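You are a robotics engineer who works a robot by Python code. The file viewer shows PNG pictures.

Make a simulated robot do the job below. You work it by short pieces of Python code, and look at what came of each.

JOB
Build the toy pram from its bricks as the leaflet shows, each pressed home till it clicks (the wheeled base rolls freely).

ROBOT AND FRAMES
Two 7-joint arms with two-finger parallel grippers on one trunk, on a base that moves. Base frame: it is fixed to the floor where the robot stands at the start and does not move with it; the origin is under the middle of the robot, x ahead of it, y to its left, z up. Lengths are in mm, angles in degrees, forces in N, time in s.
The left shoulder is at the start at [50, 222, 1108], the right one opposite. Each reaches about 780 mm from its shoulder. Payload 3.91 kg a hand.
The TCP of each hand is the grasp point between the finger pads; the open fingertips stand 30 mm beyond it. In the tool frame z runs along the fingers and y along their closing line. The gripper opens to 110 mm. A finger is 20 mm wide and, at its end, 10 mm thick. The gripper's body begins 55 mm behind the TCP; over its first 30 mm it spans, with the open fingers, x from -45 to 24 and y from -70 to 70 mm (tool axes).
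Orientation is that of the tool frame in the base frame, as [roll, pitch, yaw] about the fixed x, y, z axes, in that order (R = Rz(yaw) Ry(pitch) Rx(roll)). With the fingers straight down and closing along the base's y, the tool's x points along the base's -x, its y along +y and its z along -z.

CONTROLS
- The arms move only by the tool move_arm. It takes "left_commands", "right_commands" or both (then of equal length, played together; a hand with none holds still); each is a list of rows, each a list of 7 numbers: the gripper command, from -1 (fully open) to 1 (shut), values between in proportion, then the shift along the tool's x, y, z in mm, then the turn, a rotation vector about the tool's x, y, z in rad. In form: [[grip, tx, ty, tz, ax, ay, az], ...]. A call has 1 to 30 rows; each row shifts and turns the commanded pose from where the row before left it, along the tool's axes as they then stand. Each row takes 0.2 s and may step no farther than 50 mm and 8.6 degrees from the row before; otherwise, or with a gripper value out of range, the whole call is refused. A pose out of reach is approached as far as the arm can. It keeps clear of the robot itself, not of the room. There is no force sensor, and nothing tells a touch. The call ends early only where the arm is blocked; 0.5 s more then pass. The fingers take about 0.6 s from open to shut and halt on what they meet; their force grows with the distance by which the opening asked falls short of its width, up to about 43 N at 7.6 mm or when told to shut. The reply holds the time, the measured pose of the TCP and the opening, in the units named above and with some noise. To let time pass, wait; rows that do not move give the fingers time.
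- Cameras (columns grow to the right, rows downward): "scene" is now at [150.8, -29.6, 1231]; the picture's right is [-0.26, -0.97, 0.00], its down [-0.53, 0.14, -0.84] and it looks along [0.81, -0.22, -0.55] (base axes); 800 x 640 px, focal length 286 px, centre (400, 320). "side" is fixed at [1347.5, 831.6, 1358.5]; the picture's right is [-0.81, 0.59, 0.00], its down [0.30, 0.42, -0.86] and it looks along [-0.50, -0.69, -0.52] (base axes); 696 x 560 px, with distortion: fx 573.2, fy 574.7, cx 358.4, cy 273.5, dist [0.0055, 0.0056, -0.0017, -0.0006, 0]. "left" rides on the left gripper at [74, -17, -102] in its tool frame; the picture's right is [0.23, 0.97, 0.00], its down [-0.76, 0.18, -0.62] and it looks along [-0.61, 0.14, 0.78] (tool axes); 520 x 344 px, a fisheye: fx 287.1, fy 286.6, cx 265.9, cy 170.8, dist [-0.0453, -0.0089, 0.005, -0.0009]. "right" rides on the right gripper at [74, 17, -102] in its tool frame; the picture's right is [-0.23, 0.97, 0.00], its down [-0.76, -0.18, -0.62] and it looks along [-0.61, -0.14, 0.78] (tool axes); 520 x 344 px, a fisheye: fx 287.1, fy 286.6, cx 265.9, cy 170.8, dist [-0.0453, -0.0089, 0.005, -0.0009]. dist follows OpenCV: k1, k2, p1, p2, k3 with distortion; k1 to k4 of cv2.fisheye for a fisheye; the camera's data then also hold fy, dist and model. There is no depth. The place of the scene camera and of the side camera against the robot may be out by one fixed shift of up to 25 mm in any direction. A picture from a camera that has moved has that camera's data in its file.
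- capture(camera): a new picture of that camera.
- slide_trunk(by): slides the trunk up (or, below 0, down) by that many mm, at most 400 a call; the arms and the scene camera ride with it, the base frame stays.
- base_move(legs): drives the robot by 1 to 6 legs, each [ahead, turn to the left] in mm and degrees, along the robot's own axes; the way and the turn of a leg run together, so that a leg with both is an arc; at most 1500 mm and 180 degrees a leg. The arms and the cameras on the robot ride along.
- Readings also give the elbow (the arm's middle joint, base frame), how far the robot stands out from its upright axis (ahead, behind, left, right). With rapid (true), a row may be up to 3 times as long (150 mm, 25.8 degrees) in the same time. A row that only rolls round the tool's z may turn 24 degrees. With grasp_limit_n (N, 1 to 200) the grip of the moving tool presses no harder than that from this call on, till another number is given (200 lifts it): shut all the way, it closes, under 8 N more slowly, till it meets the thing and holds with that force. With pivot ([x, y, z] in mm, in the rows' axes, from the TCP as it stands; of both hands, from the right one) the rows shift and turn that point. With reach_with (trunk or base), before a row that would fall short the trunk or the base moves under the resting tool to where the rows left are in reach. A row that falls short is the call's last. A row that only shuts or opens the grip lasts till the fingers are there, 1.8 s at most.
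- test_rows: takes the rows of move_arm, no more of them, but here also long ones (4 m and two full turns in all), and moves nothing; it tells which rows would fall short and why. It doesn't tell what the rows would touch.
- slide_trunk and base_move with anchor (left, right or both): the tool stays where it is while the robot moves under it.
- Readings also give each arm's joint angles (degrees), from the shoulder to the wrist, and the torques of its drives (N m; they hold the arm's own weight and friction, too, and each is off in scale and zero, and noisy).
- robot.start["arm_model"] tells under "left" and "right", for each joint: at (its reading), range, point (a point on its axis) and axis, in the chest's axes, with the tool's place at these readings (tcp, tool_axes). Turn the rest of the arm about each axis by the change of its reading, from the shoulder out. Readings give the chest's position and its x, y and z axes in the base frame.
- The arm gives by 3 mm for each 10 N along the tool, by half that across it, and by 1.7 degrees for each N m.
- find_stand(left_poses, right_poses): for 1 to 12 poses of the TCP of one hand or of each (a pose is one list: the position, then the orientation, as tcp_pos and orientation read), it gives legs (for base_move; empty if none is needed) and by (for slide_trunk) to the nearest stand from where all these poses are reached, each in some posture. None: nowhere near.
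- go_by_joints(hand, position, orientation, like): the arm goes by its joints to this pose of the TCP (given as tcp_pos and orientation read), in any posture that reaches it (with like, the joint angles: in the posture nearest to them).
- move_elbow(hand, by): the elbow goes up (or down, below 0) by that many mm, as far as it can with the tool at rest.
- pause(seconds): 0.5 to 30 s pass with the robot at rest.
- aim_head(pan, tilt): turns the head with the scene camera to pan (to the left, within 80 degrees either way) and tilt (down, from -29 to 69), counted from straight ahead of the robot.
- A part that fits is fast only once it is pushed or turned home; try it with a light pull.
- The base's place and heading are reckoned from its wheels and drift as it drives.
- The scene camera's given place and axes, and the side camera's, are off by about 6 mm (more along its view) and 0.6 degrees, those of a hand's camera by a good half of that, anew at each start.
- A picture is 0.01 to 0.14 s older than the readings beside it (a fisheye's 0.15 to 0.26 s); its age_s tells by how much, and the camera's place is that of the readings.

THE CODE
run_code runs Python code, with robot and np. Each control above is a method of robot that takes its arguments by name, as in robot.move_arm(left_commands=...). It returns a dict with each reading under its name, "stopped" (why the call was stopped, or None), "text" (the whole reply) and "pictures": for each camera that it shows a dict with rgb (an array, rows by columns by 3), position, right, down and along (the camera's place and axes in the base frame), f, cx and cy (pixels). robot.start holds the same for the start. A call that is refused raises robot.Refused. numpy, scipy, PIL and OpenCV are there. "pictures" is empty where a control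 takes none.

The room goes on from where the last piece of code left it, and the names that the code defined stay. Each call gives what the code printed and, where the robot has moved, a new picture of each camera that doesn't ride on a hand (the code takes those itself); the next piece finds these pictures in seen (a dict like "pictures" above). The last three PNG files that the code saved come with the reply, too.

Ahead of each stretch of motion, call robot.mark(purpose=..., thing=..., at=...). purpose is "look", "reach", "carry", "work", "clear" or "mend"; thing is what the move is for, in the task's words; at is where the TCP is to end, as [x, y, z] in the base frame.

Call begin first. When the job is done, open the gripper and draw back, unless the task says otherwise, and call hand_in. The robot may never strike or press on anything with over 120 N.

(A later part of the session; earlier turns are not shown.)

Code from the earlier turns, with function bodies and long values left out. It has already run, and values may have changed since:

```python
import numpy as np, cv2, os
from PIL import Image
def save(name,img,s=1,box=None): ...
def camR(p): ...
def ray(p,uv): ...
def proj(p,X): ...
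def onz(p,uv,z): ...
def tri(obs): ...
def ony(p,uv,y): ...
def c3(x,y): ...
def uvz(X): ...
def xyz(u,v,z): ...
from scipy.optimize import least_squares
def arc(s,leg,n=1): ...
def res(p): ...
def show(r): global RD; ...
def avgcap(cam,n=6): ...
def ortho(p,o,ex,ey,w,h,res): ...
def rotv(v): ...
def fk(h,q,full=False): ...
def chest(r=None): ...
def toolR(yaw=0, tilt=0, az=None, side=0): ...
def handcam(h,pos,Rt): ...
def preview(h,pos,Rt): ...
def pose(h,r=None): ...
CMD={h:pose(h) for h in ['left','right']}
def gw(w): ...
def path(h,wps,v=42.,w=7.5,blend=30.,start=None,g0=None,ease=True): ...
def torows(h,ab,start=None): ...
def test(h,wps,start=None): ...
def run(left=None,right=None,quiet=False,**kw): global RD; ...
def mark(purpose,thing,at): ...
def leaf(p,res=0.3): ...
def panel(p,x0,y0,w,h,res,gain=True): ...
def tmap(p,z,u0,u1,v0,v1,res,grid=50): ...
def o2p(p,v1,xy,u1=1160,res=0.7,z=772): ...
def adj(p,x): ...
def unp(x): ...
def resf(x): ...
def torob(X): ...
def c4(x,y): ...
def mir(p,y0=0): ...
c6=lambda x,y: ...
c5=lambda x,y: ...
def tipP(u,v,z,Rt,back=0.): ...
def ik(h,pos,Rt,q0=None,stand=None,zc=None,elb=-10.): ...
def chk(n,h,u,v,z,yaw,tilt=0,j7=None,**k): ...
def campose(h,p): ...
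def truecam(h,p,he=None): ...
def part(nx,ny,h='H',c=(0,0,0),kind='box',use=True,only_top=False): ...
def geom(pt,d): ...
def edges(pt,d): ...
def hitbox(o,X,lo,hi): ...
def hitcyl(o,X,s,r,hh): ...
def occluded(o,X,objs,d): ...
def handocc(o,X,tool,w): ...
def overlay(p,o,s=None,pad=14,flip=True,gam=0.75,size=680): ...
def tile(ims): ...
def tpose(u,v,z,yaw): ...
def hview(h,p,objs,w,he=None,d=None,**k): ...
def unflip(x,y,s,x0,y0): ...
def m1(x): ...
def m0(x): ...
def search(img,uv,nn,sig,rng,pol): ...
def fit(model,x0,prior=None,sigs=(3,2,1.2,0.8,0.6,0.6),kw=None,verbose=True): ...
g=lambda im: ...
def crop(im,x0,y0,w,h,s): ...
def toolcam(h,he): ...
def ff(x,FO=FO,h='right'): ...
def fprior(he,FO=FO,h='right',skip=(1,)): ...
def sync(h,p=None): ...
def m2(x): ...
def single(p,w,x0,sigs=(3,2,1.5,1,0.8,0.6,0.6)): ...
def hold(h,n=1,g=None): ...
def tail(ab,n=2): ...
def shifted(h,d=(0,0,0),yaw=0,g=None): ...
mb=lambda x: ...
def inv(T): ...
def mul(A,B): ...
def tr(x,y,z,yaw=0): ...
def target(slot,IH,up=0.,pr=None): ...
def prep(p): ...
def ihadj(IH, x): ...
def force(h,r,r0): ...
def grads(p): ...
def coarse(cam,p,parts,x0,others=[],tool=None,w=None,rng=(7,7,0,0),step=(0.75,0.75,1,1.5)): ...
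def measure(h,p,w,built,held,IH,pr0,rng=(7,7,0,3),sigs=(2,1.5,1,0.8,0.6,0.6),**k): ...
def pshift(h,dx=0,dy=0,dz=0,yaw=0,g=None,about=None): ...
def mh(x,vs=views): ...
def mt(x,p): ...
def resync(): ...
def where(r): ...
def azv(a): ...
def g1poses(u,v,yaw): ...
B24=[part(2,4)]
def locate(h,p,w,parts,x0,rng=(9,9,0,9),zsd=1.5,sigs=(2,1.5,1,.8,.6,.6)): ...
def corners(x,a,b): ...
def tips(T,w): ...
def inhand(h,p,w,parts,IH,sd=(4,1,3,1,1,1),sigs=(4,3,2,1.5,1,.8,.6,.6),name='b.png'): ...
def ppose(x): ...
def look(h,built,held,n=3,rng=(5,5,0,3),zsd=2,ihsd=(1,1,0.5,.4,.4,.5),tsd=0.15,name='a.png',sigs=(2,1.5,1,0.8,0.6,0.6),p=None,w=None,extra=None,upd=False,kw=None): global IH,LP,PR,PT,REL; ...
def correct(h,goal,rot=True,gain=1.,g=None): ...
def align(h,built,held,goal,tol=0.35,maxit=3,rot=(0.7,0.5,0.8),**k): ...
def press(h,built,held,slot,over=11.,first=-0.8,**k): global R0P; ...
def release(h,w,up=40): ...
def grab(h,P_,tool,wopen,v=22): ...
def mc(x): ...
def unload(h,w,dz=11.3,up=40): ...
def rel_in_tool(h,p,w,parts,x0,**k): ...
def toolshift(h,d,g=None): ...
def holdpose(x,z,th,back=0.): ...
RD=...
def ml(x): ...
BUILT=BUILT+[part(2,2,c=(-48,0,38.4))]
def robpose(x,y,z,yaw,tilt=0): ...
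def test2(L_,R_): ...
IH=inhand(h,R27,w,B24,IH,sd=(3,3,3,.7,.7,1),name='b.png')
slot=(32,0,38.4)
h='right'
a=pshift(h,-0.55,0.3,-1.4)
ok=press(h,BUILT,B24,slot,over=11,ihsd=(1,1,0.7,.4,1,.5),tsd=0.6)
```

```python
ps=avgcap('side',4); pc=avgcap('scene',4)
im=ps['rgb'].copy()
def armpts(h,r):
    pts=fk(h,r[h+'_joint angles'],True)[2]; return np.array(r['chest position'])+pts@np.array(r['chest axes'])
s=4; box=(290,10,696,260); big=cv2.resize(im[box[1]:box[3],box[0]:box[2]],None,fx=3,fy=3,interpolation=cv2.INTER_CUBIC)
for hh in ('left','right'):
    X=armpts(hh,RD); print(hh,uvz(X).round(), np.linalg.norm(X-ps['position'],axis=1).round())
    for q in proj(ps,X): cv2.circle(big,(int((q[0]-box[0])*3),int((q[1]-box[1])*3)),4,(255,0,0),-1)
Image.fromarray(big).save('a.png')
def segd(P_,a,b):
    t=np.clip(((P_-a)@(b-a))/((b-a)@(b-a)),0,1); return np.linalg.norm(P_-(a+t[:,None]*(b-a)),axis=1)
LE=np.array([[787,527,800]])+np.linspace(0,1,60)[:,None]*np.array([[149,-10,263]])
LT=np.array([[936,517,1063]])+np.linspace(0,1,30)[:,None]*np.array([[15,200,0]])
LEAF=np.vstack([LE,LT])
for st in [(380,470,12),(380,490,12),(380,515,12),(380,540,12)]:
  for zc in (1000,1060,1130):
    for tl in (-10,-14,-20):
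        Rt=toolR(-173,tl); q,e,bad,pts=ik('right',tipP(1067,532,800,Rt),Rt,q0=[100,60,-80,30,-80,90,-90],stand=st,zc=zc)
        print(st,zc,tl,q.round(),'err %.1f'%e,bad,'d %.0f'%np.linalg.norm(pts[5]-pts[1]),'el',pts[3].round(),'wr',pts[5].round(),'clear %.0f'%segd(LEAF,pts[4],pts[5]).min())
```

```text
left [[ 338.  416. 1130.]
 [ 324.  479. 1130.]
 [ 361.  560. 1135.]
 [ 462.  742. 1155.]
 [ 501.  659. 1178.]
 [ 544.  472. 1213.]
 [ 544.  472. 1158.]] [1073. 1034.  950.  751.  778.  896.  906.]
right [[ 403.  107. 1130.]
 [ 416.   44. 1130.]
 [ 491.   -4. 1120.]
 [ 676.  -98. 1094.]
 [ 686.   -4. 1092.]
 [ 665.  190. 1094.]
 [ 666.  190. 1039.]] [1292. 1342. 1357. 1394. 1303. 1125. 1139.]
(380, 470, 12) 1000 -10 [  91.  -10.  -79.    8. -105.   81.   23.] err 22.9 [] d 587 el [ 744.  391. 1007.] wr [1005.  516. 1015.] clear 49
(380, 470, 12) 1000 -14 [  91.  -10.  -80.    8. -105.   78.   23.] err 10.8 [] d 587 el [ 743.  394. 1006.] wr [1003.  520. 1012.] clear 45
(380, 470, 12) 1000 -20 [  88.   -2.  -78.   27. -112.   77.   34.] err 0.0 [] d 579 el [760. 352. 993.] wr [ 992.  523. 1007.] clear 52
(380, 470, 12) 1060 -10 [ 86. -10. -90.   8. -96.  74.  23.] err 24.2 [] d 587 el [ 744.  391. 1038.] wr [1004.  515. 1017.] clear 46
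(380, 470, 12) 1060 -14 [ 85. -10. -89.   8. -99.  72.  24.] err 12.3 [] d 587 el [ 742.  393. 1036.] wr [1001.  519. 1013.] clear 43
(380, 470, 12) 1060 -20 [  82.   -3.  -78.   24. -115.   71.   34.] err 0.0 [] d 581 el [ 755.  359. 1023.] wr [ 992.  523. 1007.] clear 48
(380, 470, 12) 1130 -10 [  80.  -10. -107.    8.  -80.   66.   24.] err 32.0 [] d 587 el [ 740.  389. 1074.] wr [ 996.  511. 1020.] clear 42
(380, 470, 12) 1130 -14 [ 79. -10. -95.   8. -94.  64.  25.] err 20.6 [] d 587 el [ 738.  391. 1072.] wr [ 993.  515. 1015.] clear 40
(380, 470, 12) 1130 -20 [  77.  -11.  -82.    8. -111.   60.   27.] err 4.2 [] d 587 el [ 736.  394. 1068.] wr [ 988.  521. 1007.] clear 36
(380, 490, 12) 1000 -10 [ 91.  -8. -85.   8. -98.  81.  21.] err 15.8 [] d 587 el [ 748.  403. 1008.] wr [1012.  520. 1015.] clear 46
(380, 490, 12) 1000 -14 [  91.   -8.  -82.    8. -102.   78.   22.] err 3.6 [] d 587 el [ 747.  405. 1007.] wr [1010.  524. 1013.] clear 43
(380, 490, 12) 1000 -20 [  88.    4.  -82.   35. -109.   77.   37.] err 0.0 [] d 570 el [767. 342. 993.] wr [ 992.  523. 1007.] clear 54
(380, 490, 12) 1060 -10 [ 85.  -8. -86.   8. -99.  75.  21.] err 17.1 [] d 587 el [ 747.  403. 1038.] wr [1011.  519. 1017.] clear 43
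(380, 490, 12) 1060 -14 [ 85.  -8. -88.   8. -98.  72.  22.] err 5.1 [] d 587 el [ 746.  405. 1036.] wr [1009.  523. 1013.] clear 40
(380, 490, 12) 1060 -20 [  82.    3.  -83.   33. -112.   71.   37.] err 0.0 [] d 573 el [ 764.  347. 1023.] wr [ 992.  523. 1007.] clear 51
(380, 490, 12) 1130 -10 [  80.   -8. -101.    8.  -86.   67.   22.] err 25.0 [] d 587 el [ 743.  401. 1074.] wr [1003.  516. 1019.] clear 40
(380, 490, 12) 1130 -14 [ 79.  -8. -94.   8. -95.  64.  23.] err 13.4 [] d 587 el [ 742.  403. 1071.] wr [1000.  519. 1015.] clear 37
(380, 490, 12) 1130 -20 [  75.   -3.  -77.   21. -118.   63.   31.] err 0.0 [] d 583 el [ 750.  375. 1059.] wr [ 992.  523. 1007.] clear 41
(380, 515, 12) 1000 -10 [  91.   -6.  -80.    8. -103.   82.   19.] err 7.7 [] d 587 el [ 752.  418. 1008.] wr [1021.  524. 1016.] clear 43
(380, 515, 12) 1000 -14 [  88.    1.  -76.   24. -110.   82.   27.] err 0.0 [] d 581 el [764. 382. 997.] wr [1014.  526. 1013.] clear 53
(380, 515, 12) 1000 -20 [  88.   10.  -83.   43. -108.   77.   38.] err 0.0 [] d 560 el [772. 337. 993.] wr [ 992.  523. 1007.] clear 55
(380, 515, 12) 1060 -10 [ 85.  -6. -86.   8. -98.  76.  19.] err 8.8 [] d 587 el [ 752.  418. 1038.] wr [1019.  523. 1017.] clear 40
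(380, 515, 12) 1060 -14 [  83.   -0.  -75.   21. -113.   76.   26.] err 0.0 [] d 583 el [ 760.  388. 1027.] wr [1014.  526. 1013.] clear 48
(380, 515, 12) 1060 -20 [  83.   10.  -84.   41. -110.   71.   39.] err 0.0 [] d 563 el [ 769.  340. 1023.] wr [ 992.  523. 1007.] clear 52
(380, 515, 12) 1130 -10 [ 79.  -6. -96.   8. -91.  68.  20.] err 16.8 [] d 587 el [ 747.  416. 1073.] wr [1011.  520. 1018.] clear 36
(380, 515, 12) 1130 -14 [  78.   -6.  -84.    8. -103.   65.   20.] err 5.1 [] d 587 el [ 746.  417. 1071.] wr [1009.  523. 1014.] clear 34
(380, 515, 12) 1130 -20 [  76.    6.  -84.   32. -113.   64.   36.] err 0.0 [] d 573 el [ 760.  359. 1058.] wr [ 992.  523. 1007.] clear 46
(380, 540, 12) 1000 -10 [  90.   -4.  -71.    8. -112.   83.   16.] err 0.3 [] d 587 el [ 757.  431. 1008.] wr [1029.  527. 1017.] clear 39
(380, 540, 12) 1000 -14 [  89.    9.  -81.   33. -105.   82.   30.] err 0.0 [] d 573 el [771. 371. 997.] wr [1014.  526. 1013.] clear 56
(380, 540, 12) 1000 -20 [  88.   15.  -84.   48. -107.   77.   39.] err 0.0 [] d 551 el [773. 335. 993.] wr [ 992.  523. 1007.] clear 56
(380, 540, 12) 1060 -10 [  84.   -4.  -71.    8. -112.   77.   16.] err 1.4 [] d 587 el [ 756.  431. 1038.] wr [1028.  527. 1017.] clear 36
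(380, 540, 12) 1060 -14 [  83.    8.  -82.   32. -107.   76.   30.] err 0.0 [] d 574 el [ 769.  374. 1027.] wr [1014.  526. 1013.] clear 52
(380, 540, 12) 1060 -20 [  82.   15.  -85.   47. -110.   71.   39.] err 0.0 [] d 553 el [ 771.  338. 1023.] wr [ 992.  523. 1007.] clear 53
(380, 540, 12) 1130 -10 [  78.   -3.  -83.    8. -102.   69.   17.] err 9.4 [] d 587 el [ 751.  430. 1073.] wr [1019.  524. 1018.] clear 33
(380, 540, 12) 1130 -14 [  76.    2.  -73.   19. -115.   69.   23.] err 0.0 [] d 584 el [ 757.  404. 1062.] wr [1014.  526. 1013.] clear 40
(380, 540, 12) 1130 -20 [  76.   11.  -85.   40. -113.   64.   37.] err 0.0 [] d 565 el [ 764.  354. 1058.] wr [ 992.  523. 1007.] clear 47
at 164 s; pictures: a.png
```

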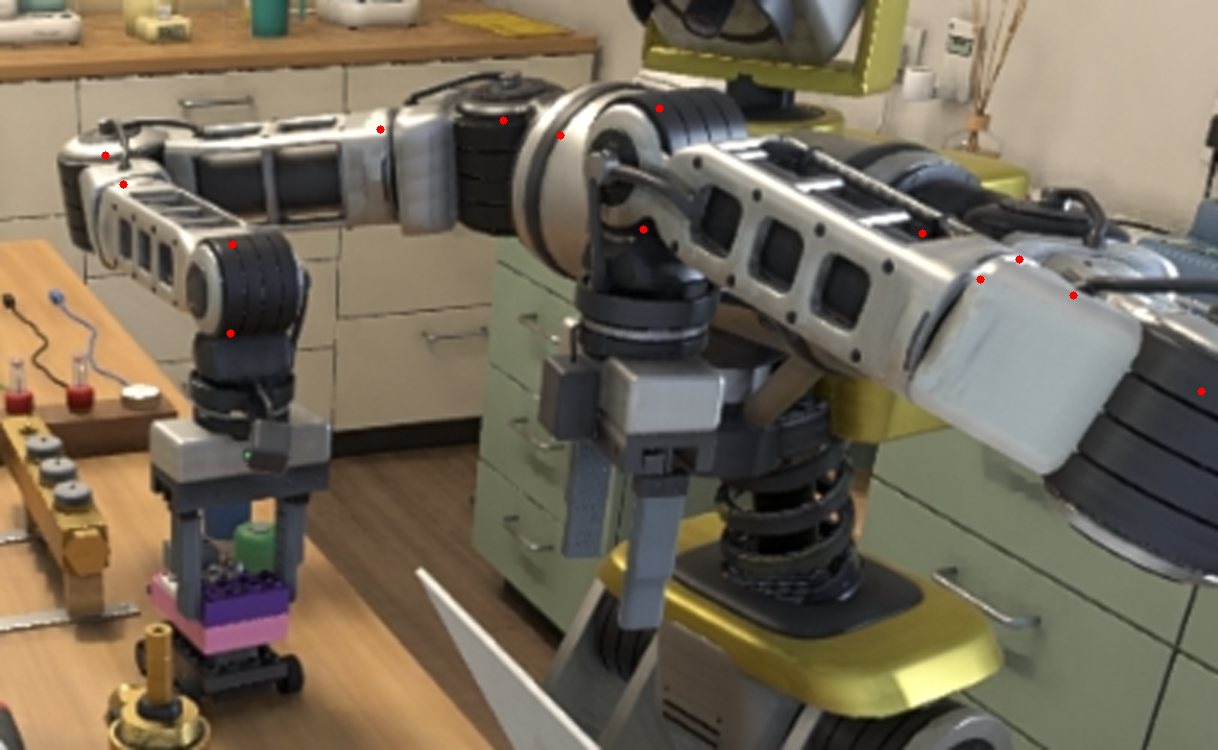

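```python
for px in [(455,200),(560,300),(696,418),(640,85),(696,95)]:
    print(px,uvz(onz(ps,px,0)).round(),uvz(onz(ps,px,900)).round())
def lin(a,b,n): return np.array(a,float)+np.linspace(0,1,n)[:,None]*(np.array(b,float)-np.array(a,float))
def sheet(a,b,d,n=24,m=36): return (lin(a,b,n)[:,None]+np.linspace(0,1,m)[None,:,None]*np.array(d,float)).reshape(-1,3)
OBS={'pramleaf':sheet((787,527,800),(936,517,1063),(28,420,0)),'waterleaf':sheet((548,570,800),(697,571,1063),(0,420,0)),'heatleaf':sheet((930,33,800),(1082,33,1063),(0,-420,0)),
 'stem':lin((754,321,800),(754,321,927),12),'cart':np.vstack([lin((764,457,800),(764,457,860),6),lin((828,457,800),(828,457,860),6)]),'glass':lin((899,99,800),(899,99,911),10),
 'tray':sheet((935,345,822),(1035,345,822),(0,110,0),8,8),'mani':sheet((725,10,898),(880,10,898),(0,-300,0),10,16)}
def boxpts(x0,x1,y0,y1,z0,z1,n=(3,5,3)): return np.stack(np.meshgrid(np.linspace(x0,x1,n[0]),np.linspace(y0,y1,n[1]),np.linspace(z0,z1,n[2]),indexing='ij'),-1).reshape(-1,3)
def cloud(h,q,C,A,w=100):
    P_,R_,pts,_=fk(h,q,True); S=[];N=[]
    for nm,X,r in [('upper',lin(pts[1],pts[3],10),52),('elbow',lin(pts[3],pts[4],4),55),('fore',lin(pts[4],pts[5],12),42),('wrist',lin(pts[5],P_-R_[:,2]*110,5),42)]:
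        S.append(np.c_[X,np.full(len(X),r)]); N+=[nm]*len(X)
    sy=17 if h=='right' else -17
    for nm,B in [('body',boxpts(-45,24,-70,70,-110,-55)),('cam',boxpts(52,96,sy-20,sy+20,-130,-85,(3,3,3))),('finger',np.vstack([boxpts(-10,10,s_*(w/2),s_*(w/2+12),-55,30,(2,2,6)) for s_ in (-1,1)]))]:
        S.append(np.c_[P_+B@R_.T,np.zeros(len(B))]); N+=[nm]*len(B)
    S=np.vstack(S); S[:,:3]=uvz(C+S[:,:3]@A.T); return S,np.array(N)
from scipy.spatial import cKDTree
TREE={k:cKDTree(v) for k,v in OBS.items()}
def clear(h,q,st,zc,w=100):
    S,N=cloud(h,q,xyz(st[0],st[1],zc),rotv([0,0,np.radians(st[2]-19.5)]),w); best=[]
    for k,t in TREE.items():
        d=t.query(S[:,:3])[0]-S[:,3]; i=d.argmin(); best.append((round(d[i]),k,str(N[i])))
    return min(best)
def drive(st,legs,n=14):
    out=[]; u,v,hd_=st
    for a,t in legs:
        for i in range(n):
            hm=np.radians(hd_+t/n/2); u+=a/n*np.cos(hm); v+=a/n*np.sin(hm); hd_+=t/n; out.append((u,v,hd_))
    return out
st0=(*uvz([*RD['robot x, y, heading'][:2],0])[:2],RD['robot x, y, heading'][2]+19.5); print(st0)
legs=[[-214,0],[0,78.3],[457,-78]]
tr_=drive(st0,legs); print(tr_[-1])
for (x,y,z,tl) in [(330,-200,1030,-17),(340,-180,1060,-17),(360,-200,1000,-17),(340,-150,1100,-17)]:
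    P_,R_=robpose(x,y,z,-173-12,tl); q,e,bad,pts=ik('right',P_,R_,q0=[85,44,-80,125,-98,90,60])
    cl=[clear('right',q,s_,1130) for s_ in tr_]; i=int(np.argmin([c[0] for c in cl])); print((x,y,z),q.round(),round(e,1),bad,cl[i],np.round(tr_[i]))
cl=[clear('left',RD['left_joint angles'],s_,1130,84) for s_ in tr_]; i=int(np.argmin([c[0] for c in cl])); print('left',cl[i],np.round(tr_[i]))
```

```text
(455, 200) [[ -422. -1554.     0.]] [[515. 293. 900.]]
(560, 300) [[-409. -469.    0.]] [[520. 659. 900.]]
(696, 418) [[-437.  253.    0.]] [[510. 903. 900.]]
(640, 85) [[-3366. -3590.     0.]] [[-478. -394.  900.]]
(696, 95) [[-3590. -3104.     0.]] [[-554. -230.  900.]]
(np.float64(321.44851071290924), np.float64(249.51343643269533), 11.7)
(np.float64(377.89930920862116), np.float64(534.6051311654203), 12.000000000000012)
(330, -200, 1030) [100.  61. -79. 140. -89.  97.  83.] 0.0 [] (24, 'waterleaf', 'finger') [286. 501.  29.]
(340, -180, 1060) [103.  54. -76. 134. -85. 101.  85.] 0.0 [] (16, 'waterleaf', 'finger') [286. 501.  29.]
(360, -200, 1000) [ 94.  60. -82. 135. -97.  94.  80.] 0.0 [] (5, 'waterleaf', 'finger') [259. 484.  34.]
(340, -150, 1100) [106.  45. -71. 129. -79. 106.  89.] 0.0 [] (16, 'waterleaf', 'finger') [316. 515.  23.]
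left (35, 'waterleaf', 'finger') [378. 535.  12.]
at 164 s; pictures: none, as the robot has not moved
```

```python
legs=[[-190,0],[0,78.3],[35,0],[412,-78]]
tr_=drive(st0,legs); print(tr_[-1],tr_[14])
for (x,y,z,tl,yw) in [(320,-240,1040,-17,-185),(330,-260,1040,-17,-185),(340,-280,1040,-17,-185),(310,-200,1040,-10,-170)]:
    P_,R_=robpose(x,y,z,yw,tl); q,e,bad,pts=ik('right',P_,R_,q0=[85,44,-80,125,-98,90,60])
    cl=[clear('right',q,s_,1130,78) for s_ in tr_]; i=int(np.argmin([c[0] for c in cl])); print((x,y,z),q.round(),round(e,1),bad,cl[i],np.round(tr_[i]))
for st in [(376,520,12),(376,540,12),(376,560,12)]:
  for zc in (1060,1130):
    for tl in (-12,-15,-18):
      for rake in (0,18):
        Rt=toolR(-173,tl); q,e,bad,pts=ik('right',tipP(1067+rake*0.12,532-rake,801,Rt),Rt,q0=[100,60,-80,30,-80,90,-90],stand=st,zc=zc)
        print(st,zc,tl,rake,'err %.1f'%e,'d %.0f'%np.linalg.norm(pts[5]-pts[1]),clear('right',q,st,zc,110))
```

```text
(np.float64(375.20765535370845), np.float64(542.1263634153426), 12.000000000000012) (np.float64(135.39617669477377), np.float64(210.98385031495812), 17.29285714285714)
(320, -240, 1040) [107.  72. -84. 141. -85.  95.  75.] 0.0 [] (40, 'waterleaf', 'finger') [244. 478.  40.]
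(330, -260, 1040) [112.  75. -90. 139. -86.  94.  69.] 0.0 [] (34, 'waterleaf', 'finger') [244. 478.  40.]
(340, -280, 1040) [118.  78. -97. 136. -86.  92.  63.] 0.0 [] (30, 'waterleaf', 'finger') [222. 458.  45.]
(310, -200, 1040) [103.  63. -79. 138. -78.  96.  66.] 0.0 [] (45, 'waterleaf', 'finger') [293. 512.  29.]
(376, 520, 12) 1060 -12 0 err 4.3 d 587 (-4, 'pramleaf', 'fore')
(376, 520, 12) 1060 -12 18 err 0.7 d 587 (10, 'pramleaf', 'fore')
(376, 520, 12) 1060 -15 0 err 0.0 d 581 (6, 'pramleaf', 'fore')
(376, 520, 12) 1060 -15 18 err 0.0 d 577 (22, 'pramleaf', 'fore')
(376, 520, 12) 1060 -18 0 err 0.0 d 571 (9, 'pramleaf', 'fore')
(376, 520, 12) 1060 -18 18 err 0.0 d 567 (23, 'pramleaf', 'fore')
(376, 520, 12) 1130 -12 0 err 12.3 d 587 (-7, 'pramleaf', 'fore')
(376, 520, 12) 1130 -12 18 err 8.7 d 587 (7, 'pramleaf', 'fore')
(376, 520, 12) 1130 -15 0 err 3.6 d 587 (-8, 'pramleaf', 'fore')
(376, 520, 12) 1130 -15 18 err 0.0 d 587 (6, 'pramleaf', 'fore')
(376, 520, 12) 1130 -18 0 err 0.0 d 581 (0, 'pramleaf', 'fore')
(376, 520, 12) 1130 -18 18 err 0.0 d 577 (17, 'pramleaf', 'fore')
(376, 540, 12) 1060 -12 0 err 0.0 d 585 (1, 'pramleaf', 'fore')
(376, 540, 12) 1060 -12 18 err 0.0 d 581 (20, 'pramleaf', 'fore')
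(376, 540, 12) 1060 -15 0 err 0.0 d 574 (9, 'pramleaf', 'fore')
(376, 540, 12) 1060 -15 18 err 0.0 d 571 (23, 'pramleaf', 'fore')
(376, 540, 12) 1060 -18 0 err 0.0 d 564 (10, 'pramleaf', 'fore')
(376, 540, 12) 1060 -18 18 err 0.0 d 560 (23, 'tray', 'finger')
(376, 540, 12) 1130 -12 0 err 6.5 d 587 (-10, 'pramleaf', 'fore')
(376, 540, 12) 1130 -12 18 err 3.4 d 587 (4, 'pramleaf', 'fore')
(376, 540, 12) 1130 -15 0 err 0.0 d 584 (-3, 'pramleaf', 'fore')
(376, 540, 12) 1130 -15 18 err 0.0 d 581 (15, 'pramleaf', 'fore')
(376, 540, 12) 1130 -18 0 err 0.0 d 574 (2, 'pramleaf', 'fore')
(376, 540, 12) 1130 -18 18 err 0.0 d 571 (18, 'pramleaf', 'fore')
(376, 560, 12) 1060 -12 0 err 0.0 d 579 (6, 'pramleaf', 'fore')
(376, 560, 12) 1060 -12 18 err 0.0 d 576 (22, 'pramleaf', 'fore')
(376, 560, 12) 1060 -15 0 err 0.0 d 568 (10, 'pramleaf', 'fore')
(376, 560, 12) 1060 -15 18 err 0.0 d 565 (24, 'pramleaf', 'fore')
(376, 560, 12) 1060 -18 0 err 0.0 d 558 (10, 'pramleaf', 'fore')
(376, 560, 12) 1060 -18 18 err 0.0 d 554 (23, 'pramleaf', 'fore')
(376, 560, 12) 1130 -12 0 err 1.1 d 587 (-12, 'pramleaf', 'fore')
(376, 560, 12) 1130 -12 18 err 0.0 d 585 (8, 'pramleaf', 'fore')
(376, 560, 12) 1130 -15 0 err 0.0 d 578 (1, 'pramleaf', 'fore')
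(376, 560, 12) 1130 -15 18 err 0.0 d 575 (16, 'pramleaf', 'fore')
(376, 560, 12) 1130 -18 0 err 0.0 d 568 (3, 'pramleaf', 'fore')
(376, 560, 12) 1130 -18 18 err 0.0 d 565 (18, 'pramleaf', 'fore')
at 164 s; pictures: none, as the robot has not moved
```

```python
BUILT=BUILT+[part(2,4,c=(32,0,38.4))]
Pc,Rc=robpose(315,-215,1040,-178,-14)
mark('clear','purple brick',Pc)
u0=unload(h,78)
ab=path(h,[u0,(u0[0]+[0,0,25],u0[1],gw(78)),(Pc,Rc,gw(78))],w=12 if False else 7.8)
print(len(ab)); 
r=run(right=ab)
print(clear('right',r['right_joint angles'],st0,r['chest position'][2],78), r['chest position'])
```

```text
right t 164.8 uvz [667.67 190.61 904.3 ] err [2.24 1.04 2.4 ] rot err [-0.03 -0.47  0.2 ] w 77.6 q [82.9, 44.1, -89.5, 128.8, -97.6, 90.0, -1.4] elbow [ 677.85 -100.28 1097.  ]
14
right t 168.1 uvz [ 673.86  104.22 1040.4 ] err [ 0.58 -0.15  0.4 ] rot err [ 0.   -0.41 -0.12] w 77.6 q [97.7, 65.9, -73.9, 140.6, -83.8, 98.1, 73.0] elbow [ 606.25 -188.65 1156.9 ]
(126, 'mani', 'finger') [387.2, 129.2, 1134.2]
at 168 s; pictures: scene, side
```

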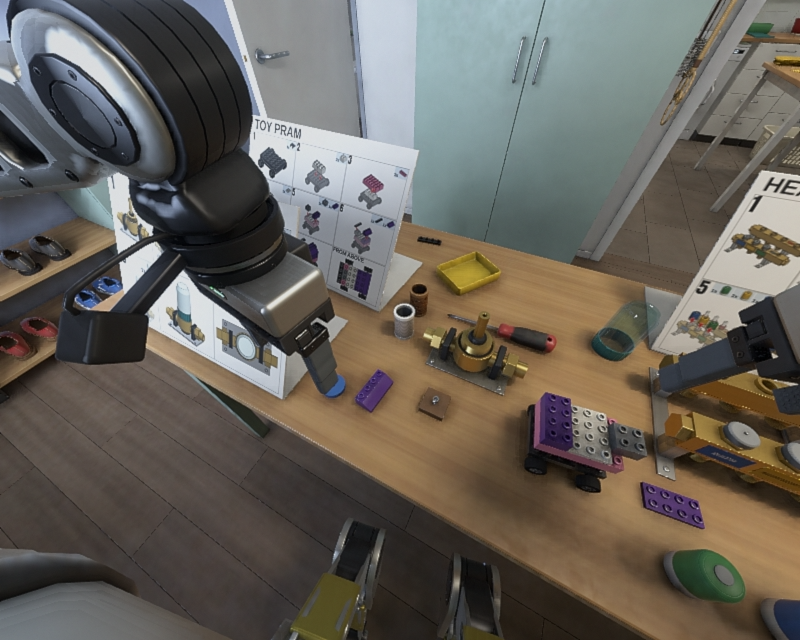

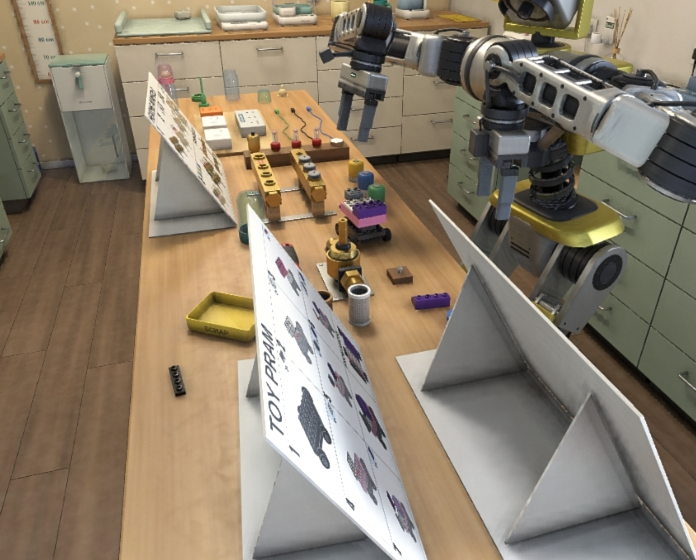

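```python
SC0=avgcap('scene',4); SD0=avgcap('side',4); RD0=RD
legs=[[-190,0],[0,78.3],[42,0],[412,-78]]
tr_=drive(st0,legs); print(np.round(tr_[-1]))
ok=True
for hh,w_ in (('left',84),('right',78)):
    cl=[clear(hh,RD[hh+'_joint angles'],s_,RD['chest position'][2],w_) for s_ in tr_]; i=int(np.argmin([c[0] for c in cl])); print(hh,cl[i],np.round(tr_[i])); ok&=cl[i][0]>25
if ok:
    mark('reach','black handle plate',xyz(1067,520,830))
    RD=r=robot.base_move(legs=legs); resync(); where(r); print(r['text'])
```

```text
[375. 549.  12.]
left (37, 'waterleaf', 'finger') [375. 549.  12.]
right (37, 'waterleaf', 'finger') [268. 503.  34.]
stand [365.33 541.4 ] heading 13.4 chest [ 364.98  543.3  1133.6 ] L [ 581.4   771.85 1023.3 ] R [ 721.02  407.24 1041.5 ] stopped None t 176.8
time_s: 176.8
left_tcp_pos: [805.7, 533.5, 1023.3]
left_orientation: [179.7, 0.2, 153.8]
left_grip_width: 83.7
left_joint angles: [95.2, 54.2, -74.0, 140.9, 107.6, -100.4, 68.4]
left_joint torques: [6.85, -0.56, 4.48, -0.97, 0.08, -0.16, 0.13]
left_elbow: [807.5, 815.1, 1155.2]
right_tcp_pos: [815.6, 143.2, 1041.5]
right_orientation: [179.8, -14.3, -4.0]
right_grip_width: 77.6
right_joint angles: [97.7, 65.8, -73.7, 140.4, -83.7, 98.3, 73.0]
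right_joint torques: [6.62, -1.41, 4.82, -1.25, -0.34, 0.1, 0.0]
right_elbow: [660.8, -112.7, 1159.4]
trunk travel left (down, up): [-376.0, 107.0]
robot x, y, heading: [525.1, 388.4, -6.1]
stands out: [384.0, 293.0, 517.0, 546.0]
chest position: [525.4, 390.3, 1133.6]
chest axes: [[0.9947, -0.103, 0.0002], [0.103, 0.9947, -0.0002], [-0.0002, 0.0003, 1.0]]
head pan, tilt: [15.1, 49.9]
cut short: leg 4
at 177 s; pictures: scene, side
```

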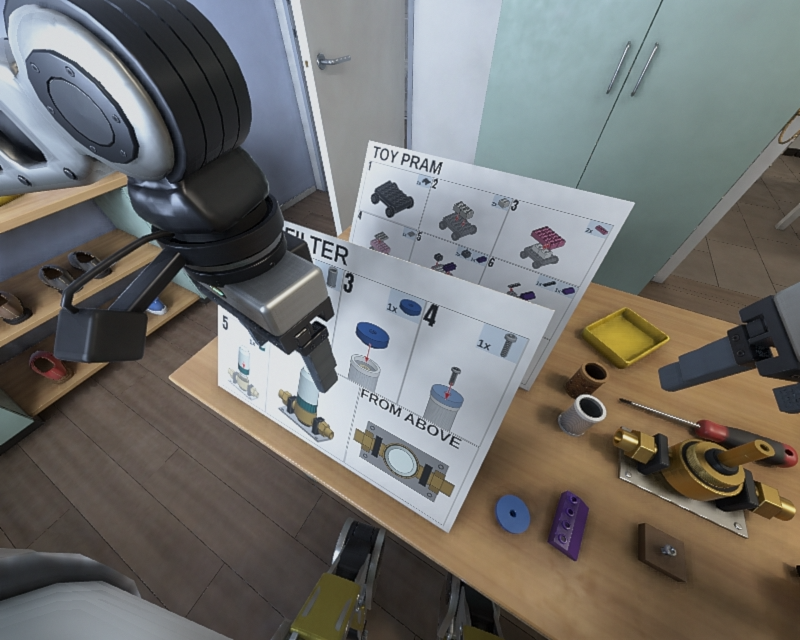

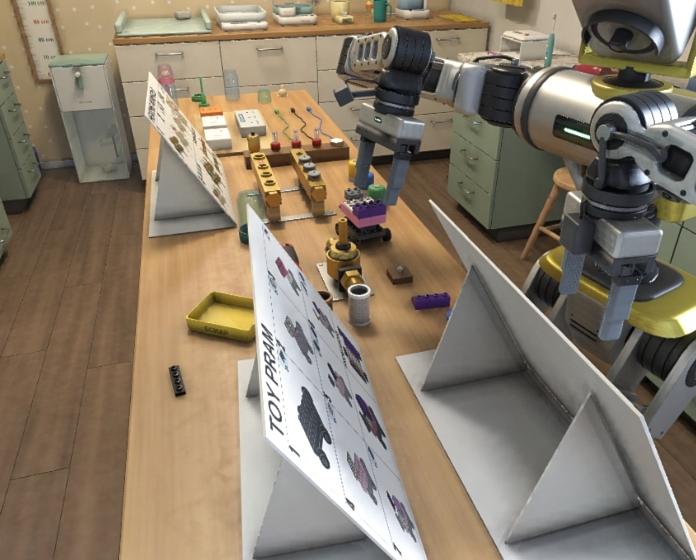

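```python
SC1=avgcap('scene',4); SD1=avgcap('side',4)
print({k:v for k,v in RD.items() if k not in('text','pictures') and 'joint' not in k and 'left' not in k and 'right' not in k})
```

```text
{'stopped': None, 'time_s': 176.8, 'robot x, y, heading': [525.1, 388.4, -6.1], 'stands out': [384.0, 293.0, 517.0, 546.0], 'chest position': [525.4, 390.3, 1133.6], 'chest axes': [[0.9947, -0.103, 0.0002], [0.103, 0.9947, -0.0002], [-0.0002, 0.0003, 1.0]], 'head pan, tilt': [15.1, 49.9], 'cut short': 'leg 4'}
at 177 s; pictures: none, as the robot has not moved
```

```python
m0=tmap(SC0,799,480,1140,250,650,0.8); m1=tmap(SC1,799,480,1140,250,650,0.8)
Image.fromarray(np.hstack([m0,m1])).save('a.png')
save('b.png',SC1['rgb'],3,(480,170,800,420))
save('c.png',SC0['rgb'],4,(260,120,520,420))
```

```text
at 177 s; pictures: a.png, b.png, c.png
```

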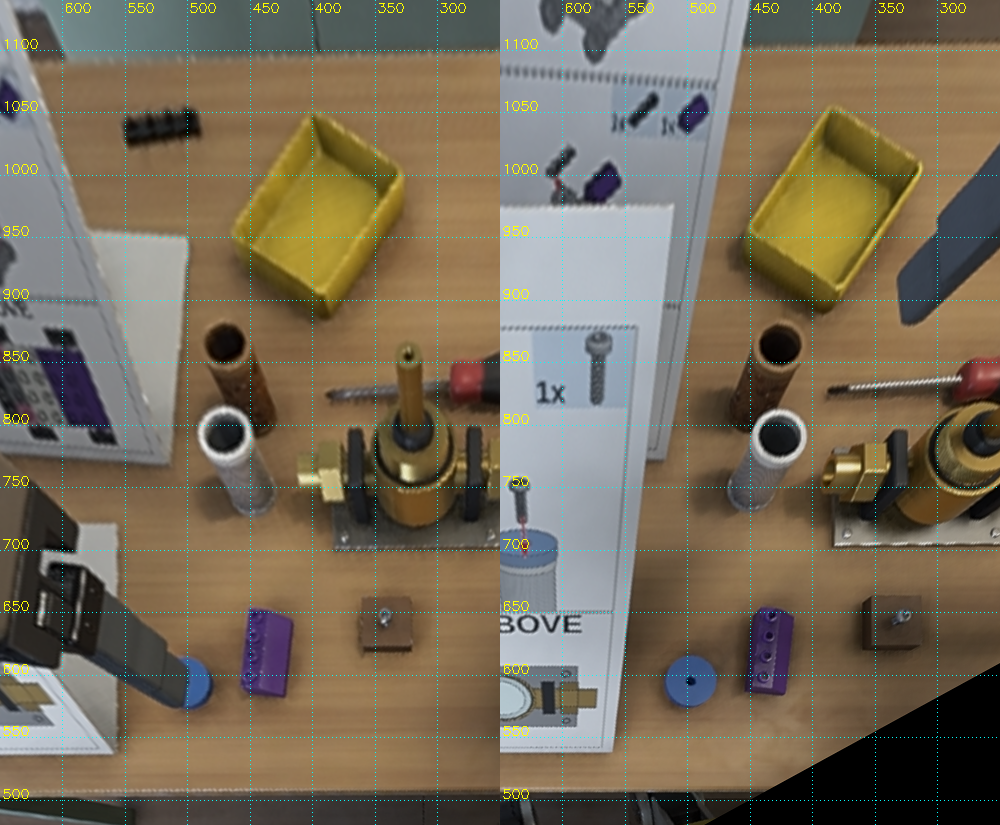

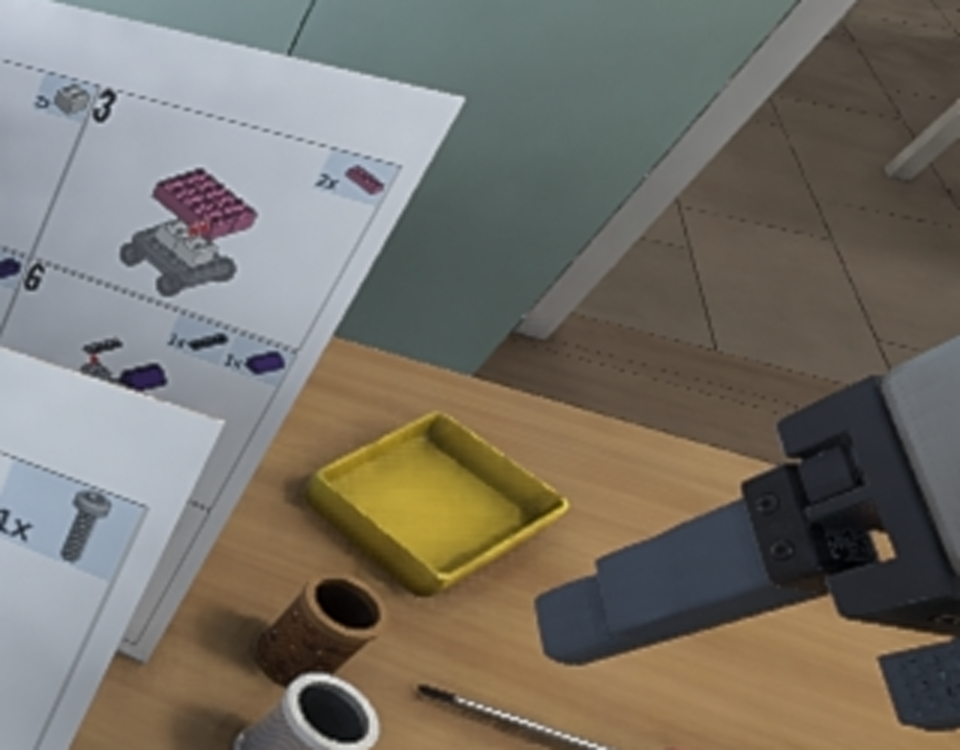

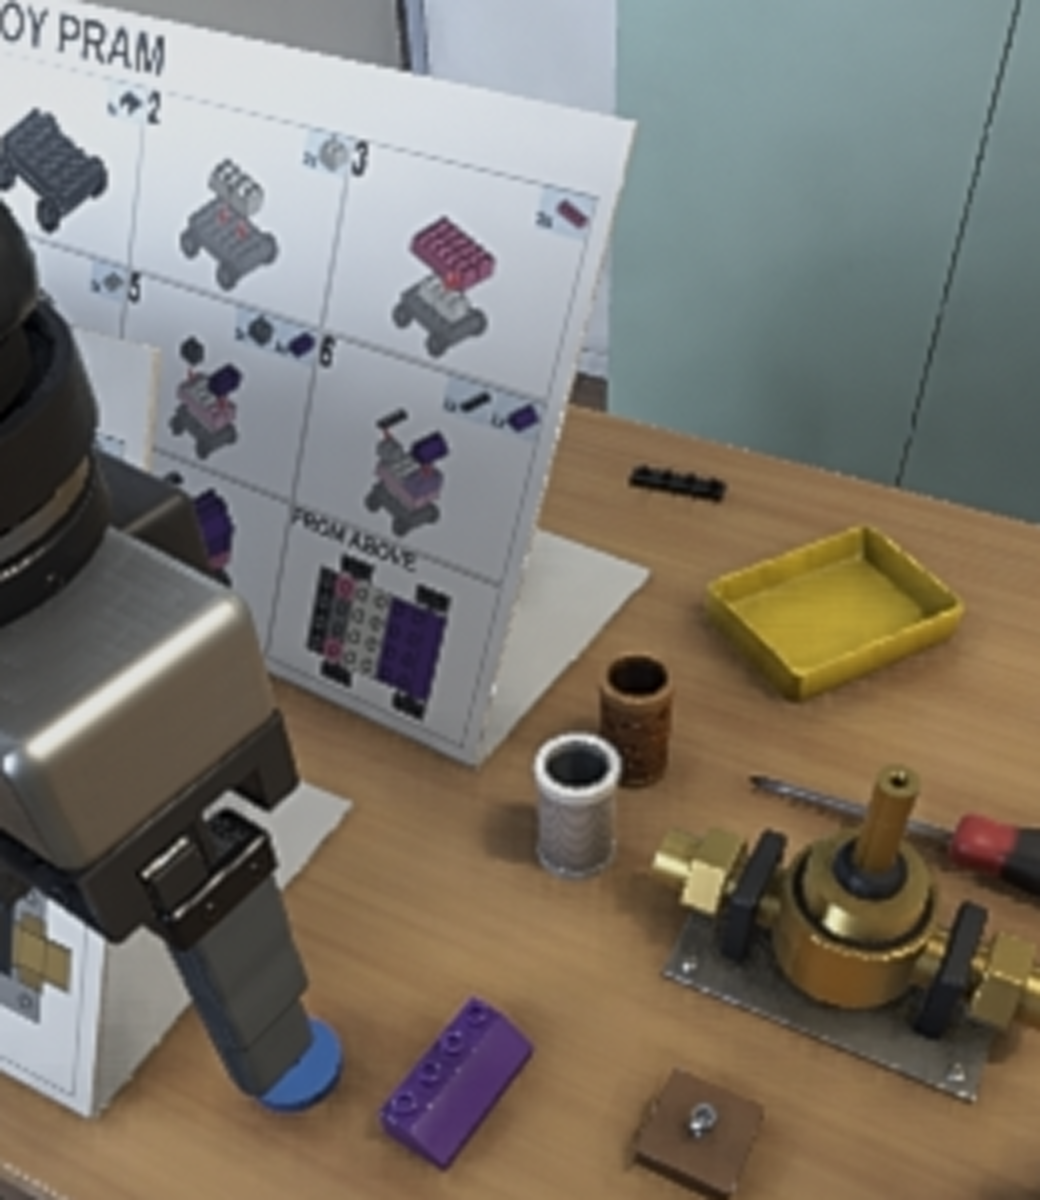

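```python
RC1=avgcap('right',4)
save('a.png',RC1['rgb'],2)
save('b.png',SD1['rgb'],3,(130,170,480,460))
```

```text
at 177 s; pictures: a.png, b.png
```

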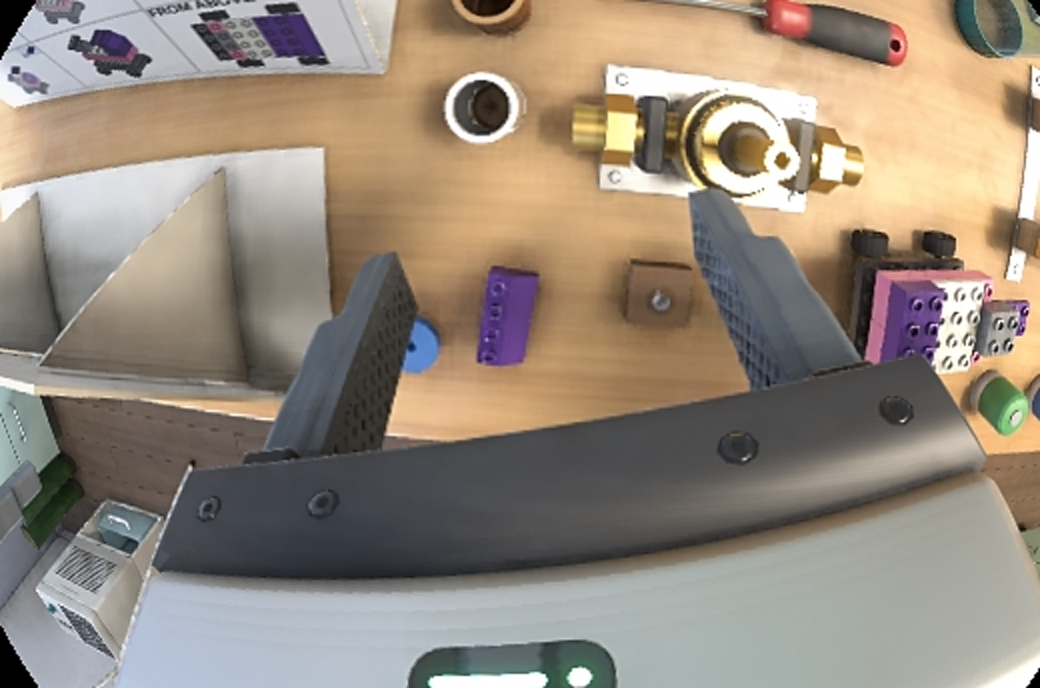

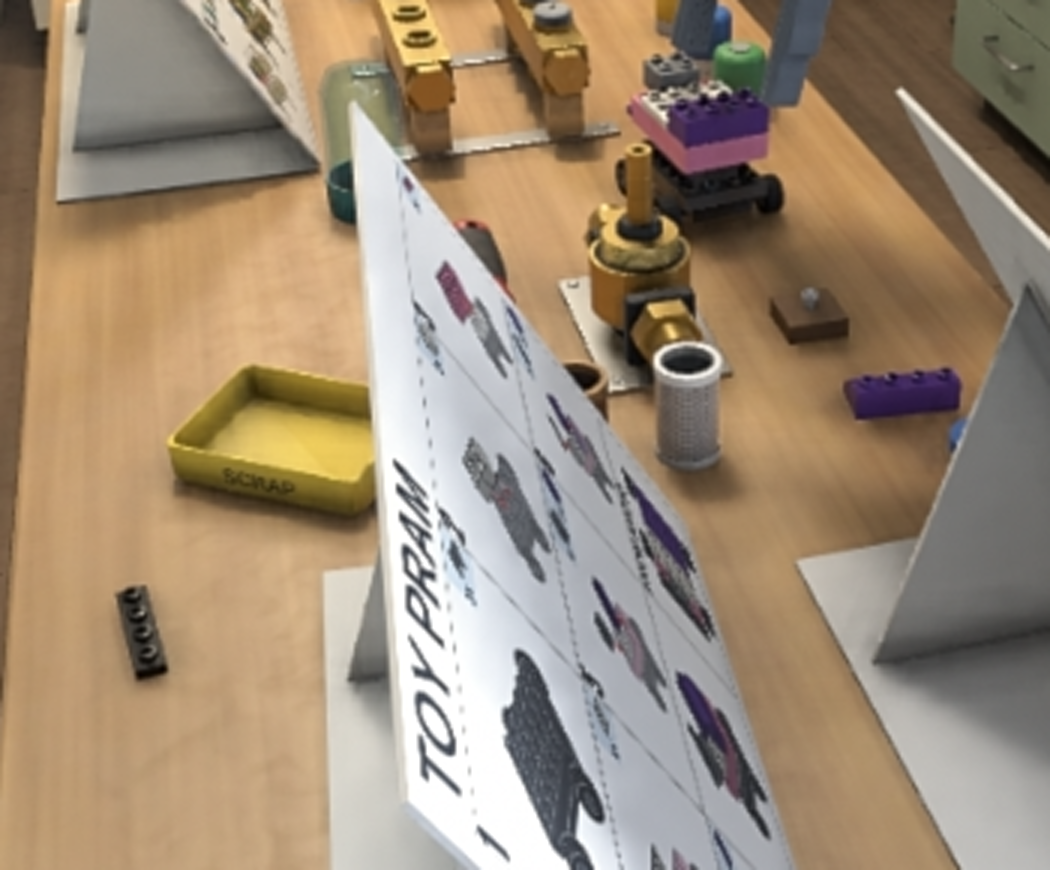

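```python
cv_=lambda b,s:(lambda X,Y:(b[0]+(X+.5)/s-.5,b[1]+(Y+.5)/s-.5))
a0=cv_((260,120),4);a1=cv_((480,170),3);ad=cv_((130,170),3);ar=cv_((0,0),2)
O2={'ptop':dict(A=a0(635,121),B=a1(465,98),D=ad(354,101)),
'*pbot':dict(A=a0(475,767),B=a1(146,662),R=ar(386,72)),
'*pbase':dict(A=a0(650,569),D=ad(324,572)),
'*wbase':dict(A=a0(353,803),D=ad(797,561),R=ar(324,148)),
'*wbot':dict(A=a0(95,1115),B=(448,531)),
'wtop':dict(A=a0(160,347),B=a1(223,420),D=ad(900,89)),
'*vnl':dict(A=a0(666,975),B=(620,479),D=ad(731,373),R=ar(600,189)),
'*vnr':dict(A=a0(975,1098),B=(747,536),R=ar(805,212)),
'*vfr':dict(D=ad(558,280),R=ar(817,98)),
'stem':dict(A=a0(899,779),B=(760,448),D=ad(638,149),R=ar(781,158)),
'white':dict(A=a0(577,768),B=a1(331,712),D=ad(687,358),R=ar(481,107)),
'brown':dict(A=a0(636,676),B=a1(346,603)),
'tfar':dict(A=a0(864,528),B=a1(436,412),D=ad(169,440)),
'tleft':dict(A=a0(708,592),B=a1(308,482),D=ad(365,487)),
'tright':dict(A=a0(962,603),B=a1(569,503),D=ad(250,366)),
'screw':dict(A=a0(702,1117),B=(669,551),D=ad(810,295),R=ar(660,299)),
'black':dict(A=a0(678,482),D=ad(141,630))}
RT=truecam('right',RC1)
def camadj(p,x,sh):
    q=dict(p); M=camR(p); q['position']=p['position']+M@x[:3]+sh; M=M@rotv(np.radians(x[3:6])); q['right'],q['down'],q['along']=M.T; return q
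def drift(p,d):
    c=xyz(750,400,0); Q=rotv([0,0,np.radians(d[2])]); q=dict(p); q['position']=c+Q@(p['position']-c)+[d[0],d[1],0]; q['right'],q['down'],q['along']=(Q@camR(p)).T; return q
def cams2(x): return dict(A=drift(camadj(SC0,x[:6],x[12:15]),x[15:18]),B=camadj(SC1,x[:6],x[12:15]),D=drift(camadj(SD1,x[6:12],x[12:15]),x[18:21]),R=RT)
N2=list(O2); c_=cams2(np.zeros(21)); X0=np.array([tri([(c_[k],uv) for k,uv in O2[n].items()])[0] for n in N2])
def rf(x):
    C=cams2(x); X=x[21:].reshape(-1,3); r=[]
    for n,Xi in zip(N2,X):
        for k,uv in O2[n].items(): r+=list((proj(C[k],Xi)[0]-uv)/0.6)
        if n[0]=='*': r.append((Xi[2]-800)/1.2)
        if n=='black': r.append((Xi[2]-803.5)/1.5)
    r+=list(x[:3]/5)+list(x[3:6]/.5)+list(x[6:9]/5)+list(x[9:12]/.5)+list(x[12:15]/12)+list(x[15:18]/[5,5,.6])+list(x[18:21]/[10,10,1])
    return np.array(r)
s=least_squares(rf,np.r_[np.zeros(21),X0.ravel()],loss='soft_l1'); XB=s.x; print(XB[:21],np.sqrt(np.mean(s.fun**2)))
sdv=np.sqrt(np.diag(np.linalg.inv(s.jac.T@s.jac)))[21:].reshape(-1,3)
PT2={n:uvz(Xi) for n,Xi in zip(N2,XB[21:].reshape(-1,3))}
for n,sd_ in zip(N2,sdv): print(n,PT2[n].round(1),sd_.round(1))
CB=cams2(XB)
for px in [ad(115,591),ad(146,585),ad(167,672),ad(135,678)]: print(uvz(onz(CB['D'],px,802)))
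```

```text
[-0.8  -0.31  1.56  0.55 -0.36  0.35 -0.07 -3.53 -0.25  0.06 -0.05 -0.02
  1.39 -0.04 15.79 -4.66 -7.16 -0.15 -2.87 -4.78  0.16] 0.695957228957358
ptop [ 933.8  509.6 1062.5] [1.6 1.4 1.4]
*pbot [785.  522.4 800.4] [0.8 0.7 1.1]
*pbase [975.1 506.9 800.4] [1.7 1.7 1.1]
*wbase [735.5 566.2 799.7] [0.8 0.8 1. ]
*wbot [545.7 567.1 800.1] [1.3 1.5 1.1]
wtop [ 695.9  566.3 1062.3] [1.5 1.2 1.4]
*vnl [712.7 383.  799.5] [0.6 0.7 1. ]
*vnr [715.1 244.9 800.5] [1.2 1.  1.1]
*vfr [792.3 244.8 800.2] [0.8 1.1 1.1]
stem [753.4 315.3 923. ] [0.5 0.8 1.6]
white [761.7 451.5 858.8] [0.6 0.5 1.3]
brown [826.3 451.6 860. ] [1.8 1.3 2.2]
tfar [1045.5  397.5  822.7] [1.8 1.9 1.9]
tleft [947.  463.3 818.2] [1.4 1.6 1.4]
tright [997.4 326.3 822.9] [1.7 1.9 2. ]
screw [647.5 340.4 818.9] [0.9 0.8 1.4]
black [1066.8  528.   802.3] [2.  2.1 1.5]
[[1079.    493.78  802.  ]]
[[1063.73  493.37  802.  ]]
[[1055.54  562.57  802.  ]]
[[1070.36  562.52  802.  ]]
at 177 s; pictures: none, as the robot has not moved
```

```python
OBS['pramleaf']=sheet(PT2['*pbot'],PT2['ptop'],(28,420,0),40,60); OBS['waterleaf']=sheet(PT2['*wbot'],PT2['wtop'],(0,420,0),30,50)
a_,b_,c_=PT2['tleft'],PT2['tfar'],PT2['tright']; OBS['tray']=sheet(b_,a_,c_-b_,16,12)
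OBS['cart']=np.vstack([lin((762,452,800),(762,452,860),6),lin((826,452,800),(826,452,860),6)]); OBS['stem']=lin((753,315,800),(753,315,925),12)
TREE={k:cKDTree(v) for k,v in OBS.items()}
ST=(365.2,542.5,13.4)
for zc in (980,1020,1060,1100,1133):
    for tl in (-14,-16,-18,-20,-22):
      for rake in (18,):
        Rt=toolR(-173,tl); q,e,bad,pts=ik('right',tipP(1067-2+rake*0.12,528-rake,799+10*np.sin(np.radians(-tl)),Rt),Rt,q0=[100,60,-80,30,-80,90,-90],stand=ST,zc=zc)
        print(zc,tl,rake,'err %.1f'%e,'d %.0f'%np.linalg.norm(pts[5]-pts[1]),clear('right',q,ST,zc,110),q.round(),pts[3].round())
```

```text
980 -14 18 err 0.0 d 574 (23, 'pramleaf', 'fore') [  91.   12.  -80.   32. -105.   83.   26.] [762. 365. 987.]
980 -16 18 err 0.0 d 567 (17, 'stem', 'elbow') [  91.   15.  -82.   38. -104.   82.   29.] [763. 350. 987.]
980 -18 18 err 0.0 d 560 (11, 'stem', 'elbow') [  91.   17.  -83.   43. -105.   80.   32.] [764. 338. 986.]
980 -20 18 err 0.0 d 553 (7, 'stem', 'elbow') [  90.   19.  -84.   47. -106.   79.   35.] [763. 327. 985.]
980 -22 18 err 0.0 d 545 (4, 'stem', 'elbow') [  90.   21.  -84.   51. -107.   77.   37.] [763. 317. 983.]
1020 -14 18 err 0.0 d 573 (21, 'pramleaf', 'fore') [  87.   12.  -81.   32. -105.   80.   27.] [ 762.  363. 1007.]
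1020 -16 18 err 0.0 d 566 (22, 'pramleaf', 'fore') [  87.   15.  -82.   38. -105.   78.   30.] [ 763.  348. 1007.]
1020 -18 18 err 0.0 d 559 (22, 'pramleaf', 'fore') [  87.   18.  -83.   43. -106.   76.   33.] [ 763.  336. 1006.]
1020 -20 18 err 0.0 d 552 (21, 'pramleaf', 'fore') [  87.   20.  -84.   48. -107.   75.   36.] [ 763.  326. 1005.]
1020 -22 18 err 0.0 d 545 (20, 'pramleaf', 'fore') [  86.   21.  -85.   52. -109.   73.   38.] [ 762.  317. 1003.]
1060 -14 18 err 0.0 d 575 (19, 'pramleaf', 'fore') [  83.   12.  -81.   31. -106.   76.   26.] [ 760.  367. 1027.]
1060 -16 18 err 0.0 d 568 (20, 'pramleaf', 'fore') [  83.   15.  -83.   37. -106.   74.   30.] [ 761.  351. 1027.]
1060 -18 18 err 0.0 d 561 (20, 'pramleaf', 'fore') [  83.   17.  -84.   42. -107.   72.   33.] [ 762.  339. 1026.]
1060 -20 18 err 0.0 d 554 (19, 'pramleaf', 'fore') [  83.   19.  -84.   46. -109.   71.   36.] [ 761.  328. 1025.]
1060 -22 18 err 0.0 d 547 (18, 'pramleaf', 'fore') [  82.   21.  -85.   50. -111.   70.   39.] [ 761.  319. 1023.]
1100 -14 18 err 0.0 d 580 (14, 'pramleaf', 'fore') [  79.    9.  -79.   26. -109.   72.   24.] [ 756.  378. 1048.]
1100 -16 18 err 0.0 d 573 (16, 'pramleaf', 'fore') [  79.   13.  -82.   33. -108.   70.   28.] [ 758.  360. 1047.]
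1100 -18 18 err 0.0 d 566 (17, 'pramleaf', 'fore') [  79.   15.  -84.   39. -109.   68.   32.] [ 758.  347. 1046.]
1100 -20 18 err 0.0 d 559 (16, 'pramleaf', 'fore') [  79.   17.  -84.   43. -110.   67.   35.] [ 758.  336. 1045.]
1100 -22 18 err 0.0 d 553 (16, 'pramleaf', 'fore') [  78.   19.  -85.   47. -112.   65.   38.] [ 758.  326. 1043.]
1133 -14 18 err 0.0 d 585 (5, 'pramleaf', 'fore') [  75.    4.  -66.   16. -120.   69.   18.] [ 748.  403. 1064.]
1133 -16 18 err 0.0 d 579 (11, 'pramleaf', 'fore') [  76.   10.  -80.   27. -110.   66.   26.] [ 753.  375. 1063.]
1133 -18 18 err 0.0 d 572 (13, 'pramleaf', 'fore') [  76.   13.  -83.   34. -110.   65.   30.] [ 754.  358. 1062.]
1133 -20 18 err 0.0 d 565 (13, 'pramleaf', 'fore') [  75.   15.  -84.   39. -112.   63.   34.] [ 755.  345. 1061.]
1133 -22 18 err 0.0 d 559 (13, 'pramleaf', 'fore') [  75.   17.  -85.   43. -114.   62.   37.] [ 754.  335. 1060.]
at 177 s; pictures: none, as the robot has not moved
```

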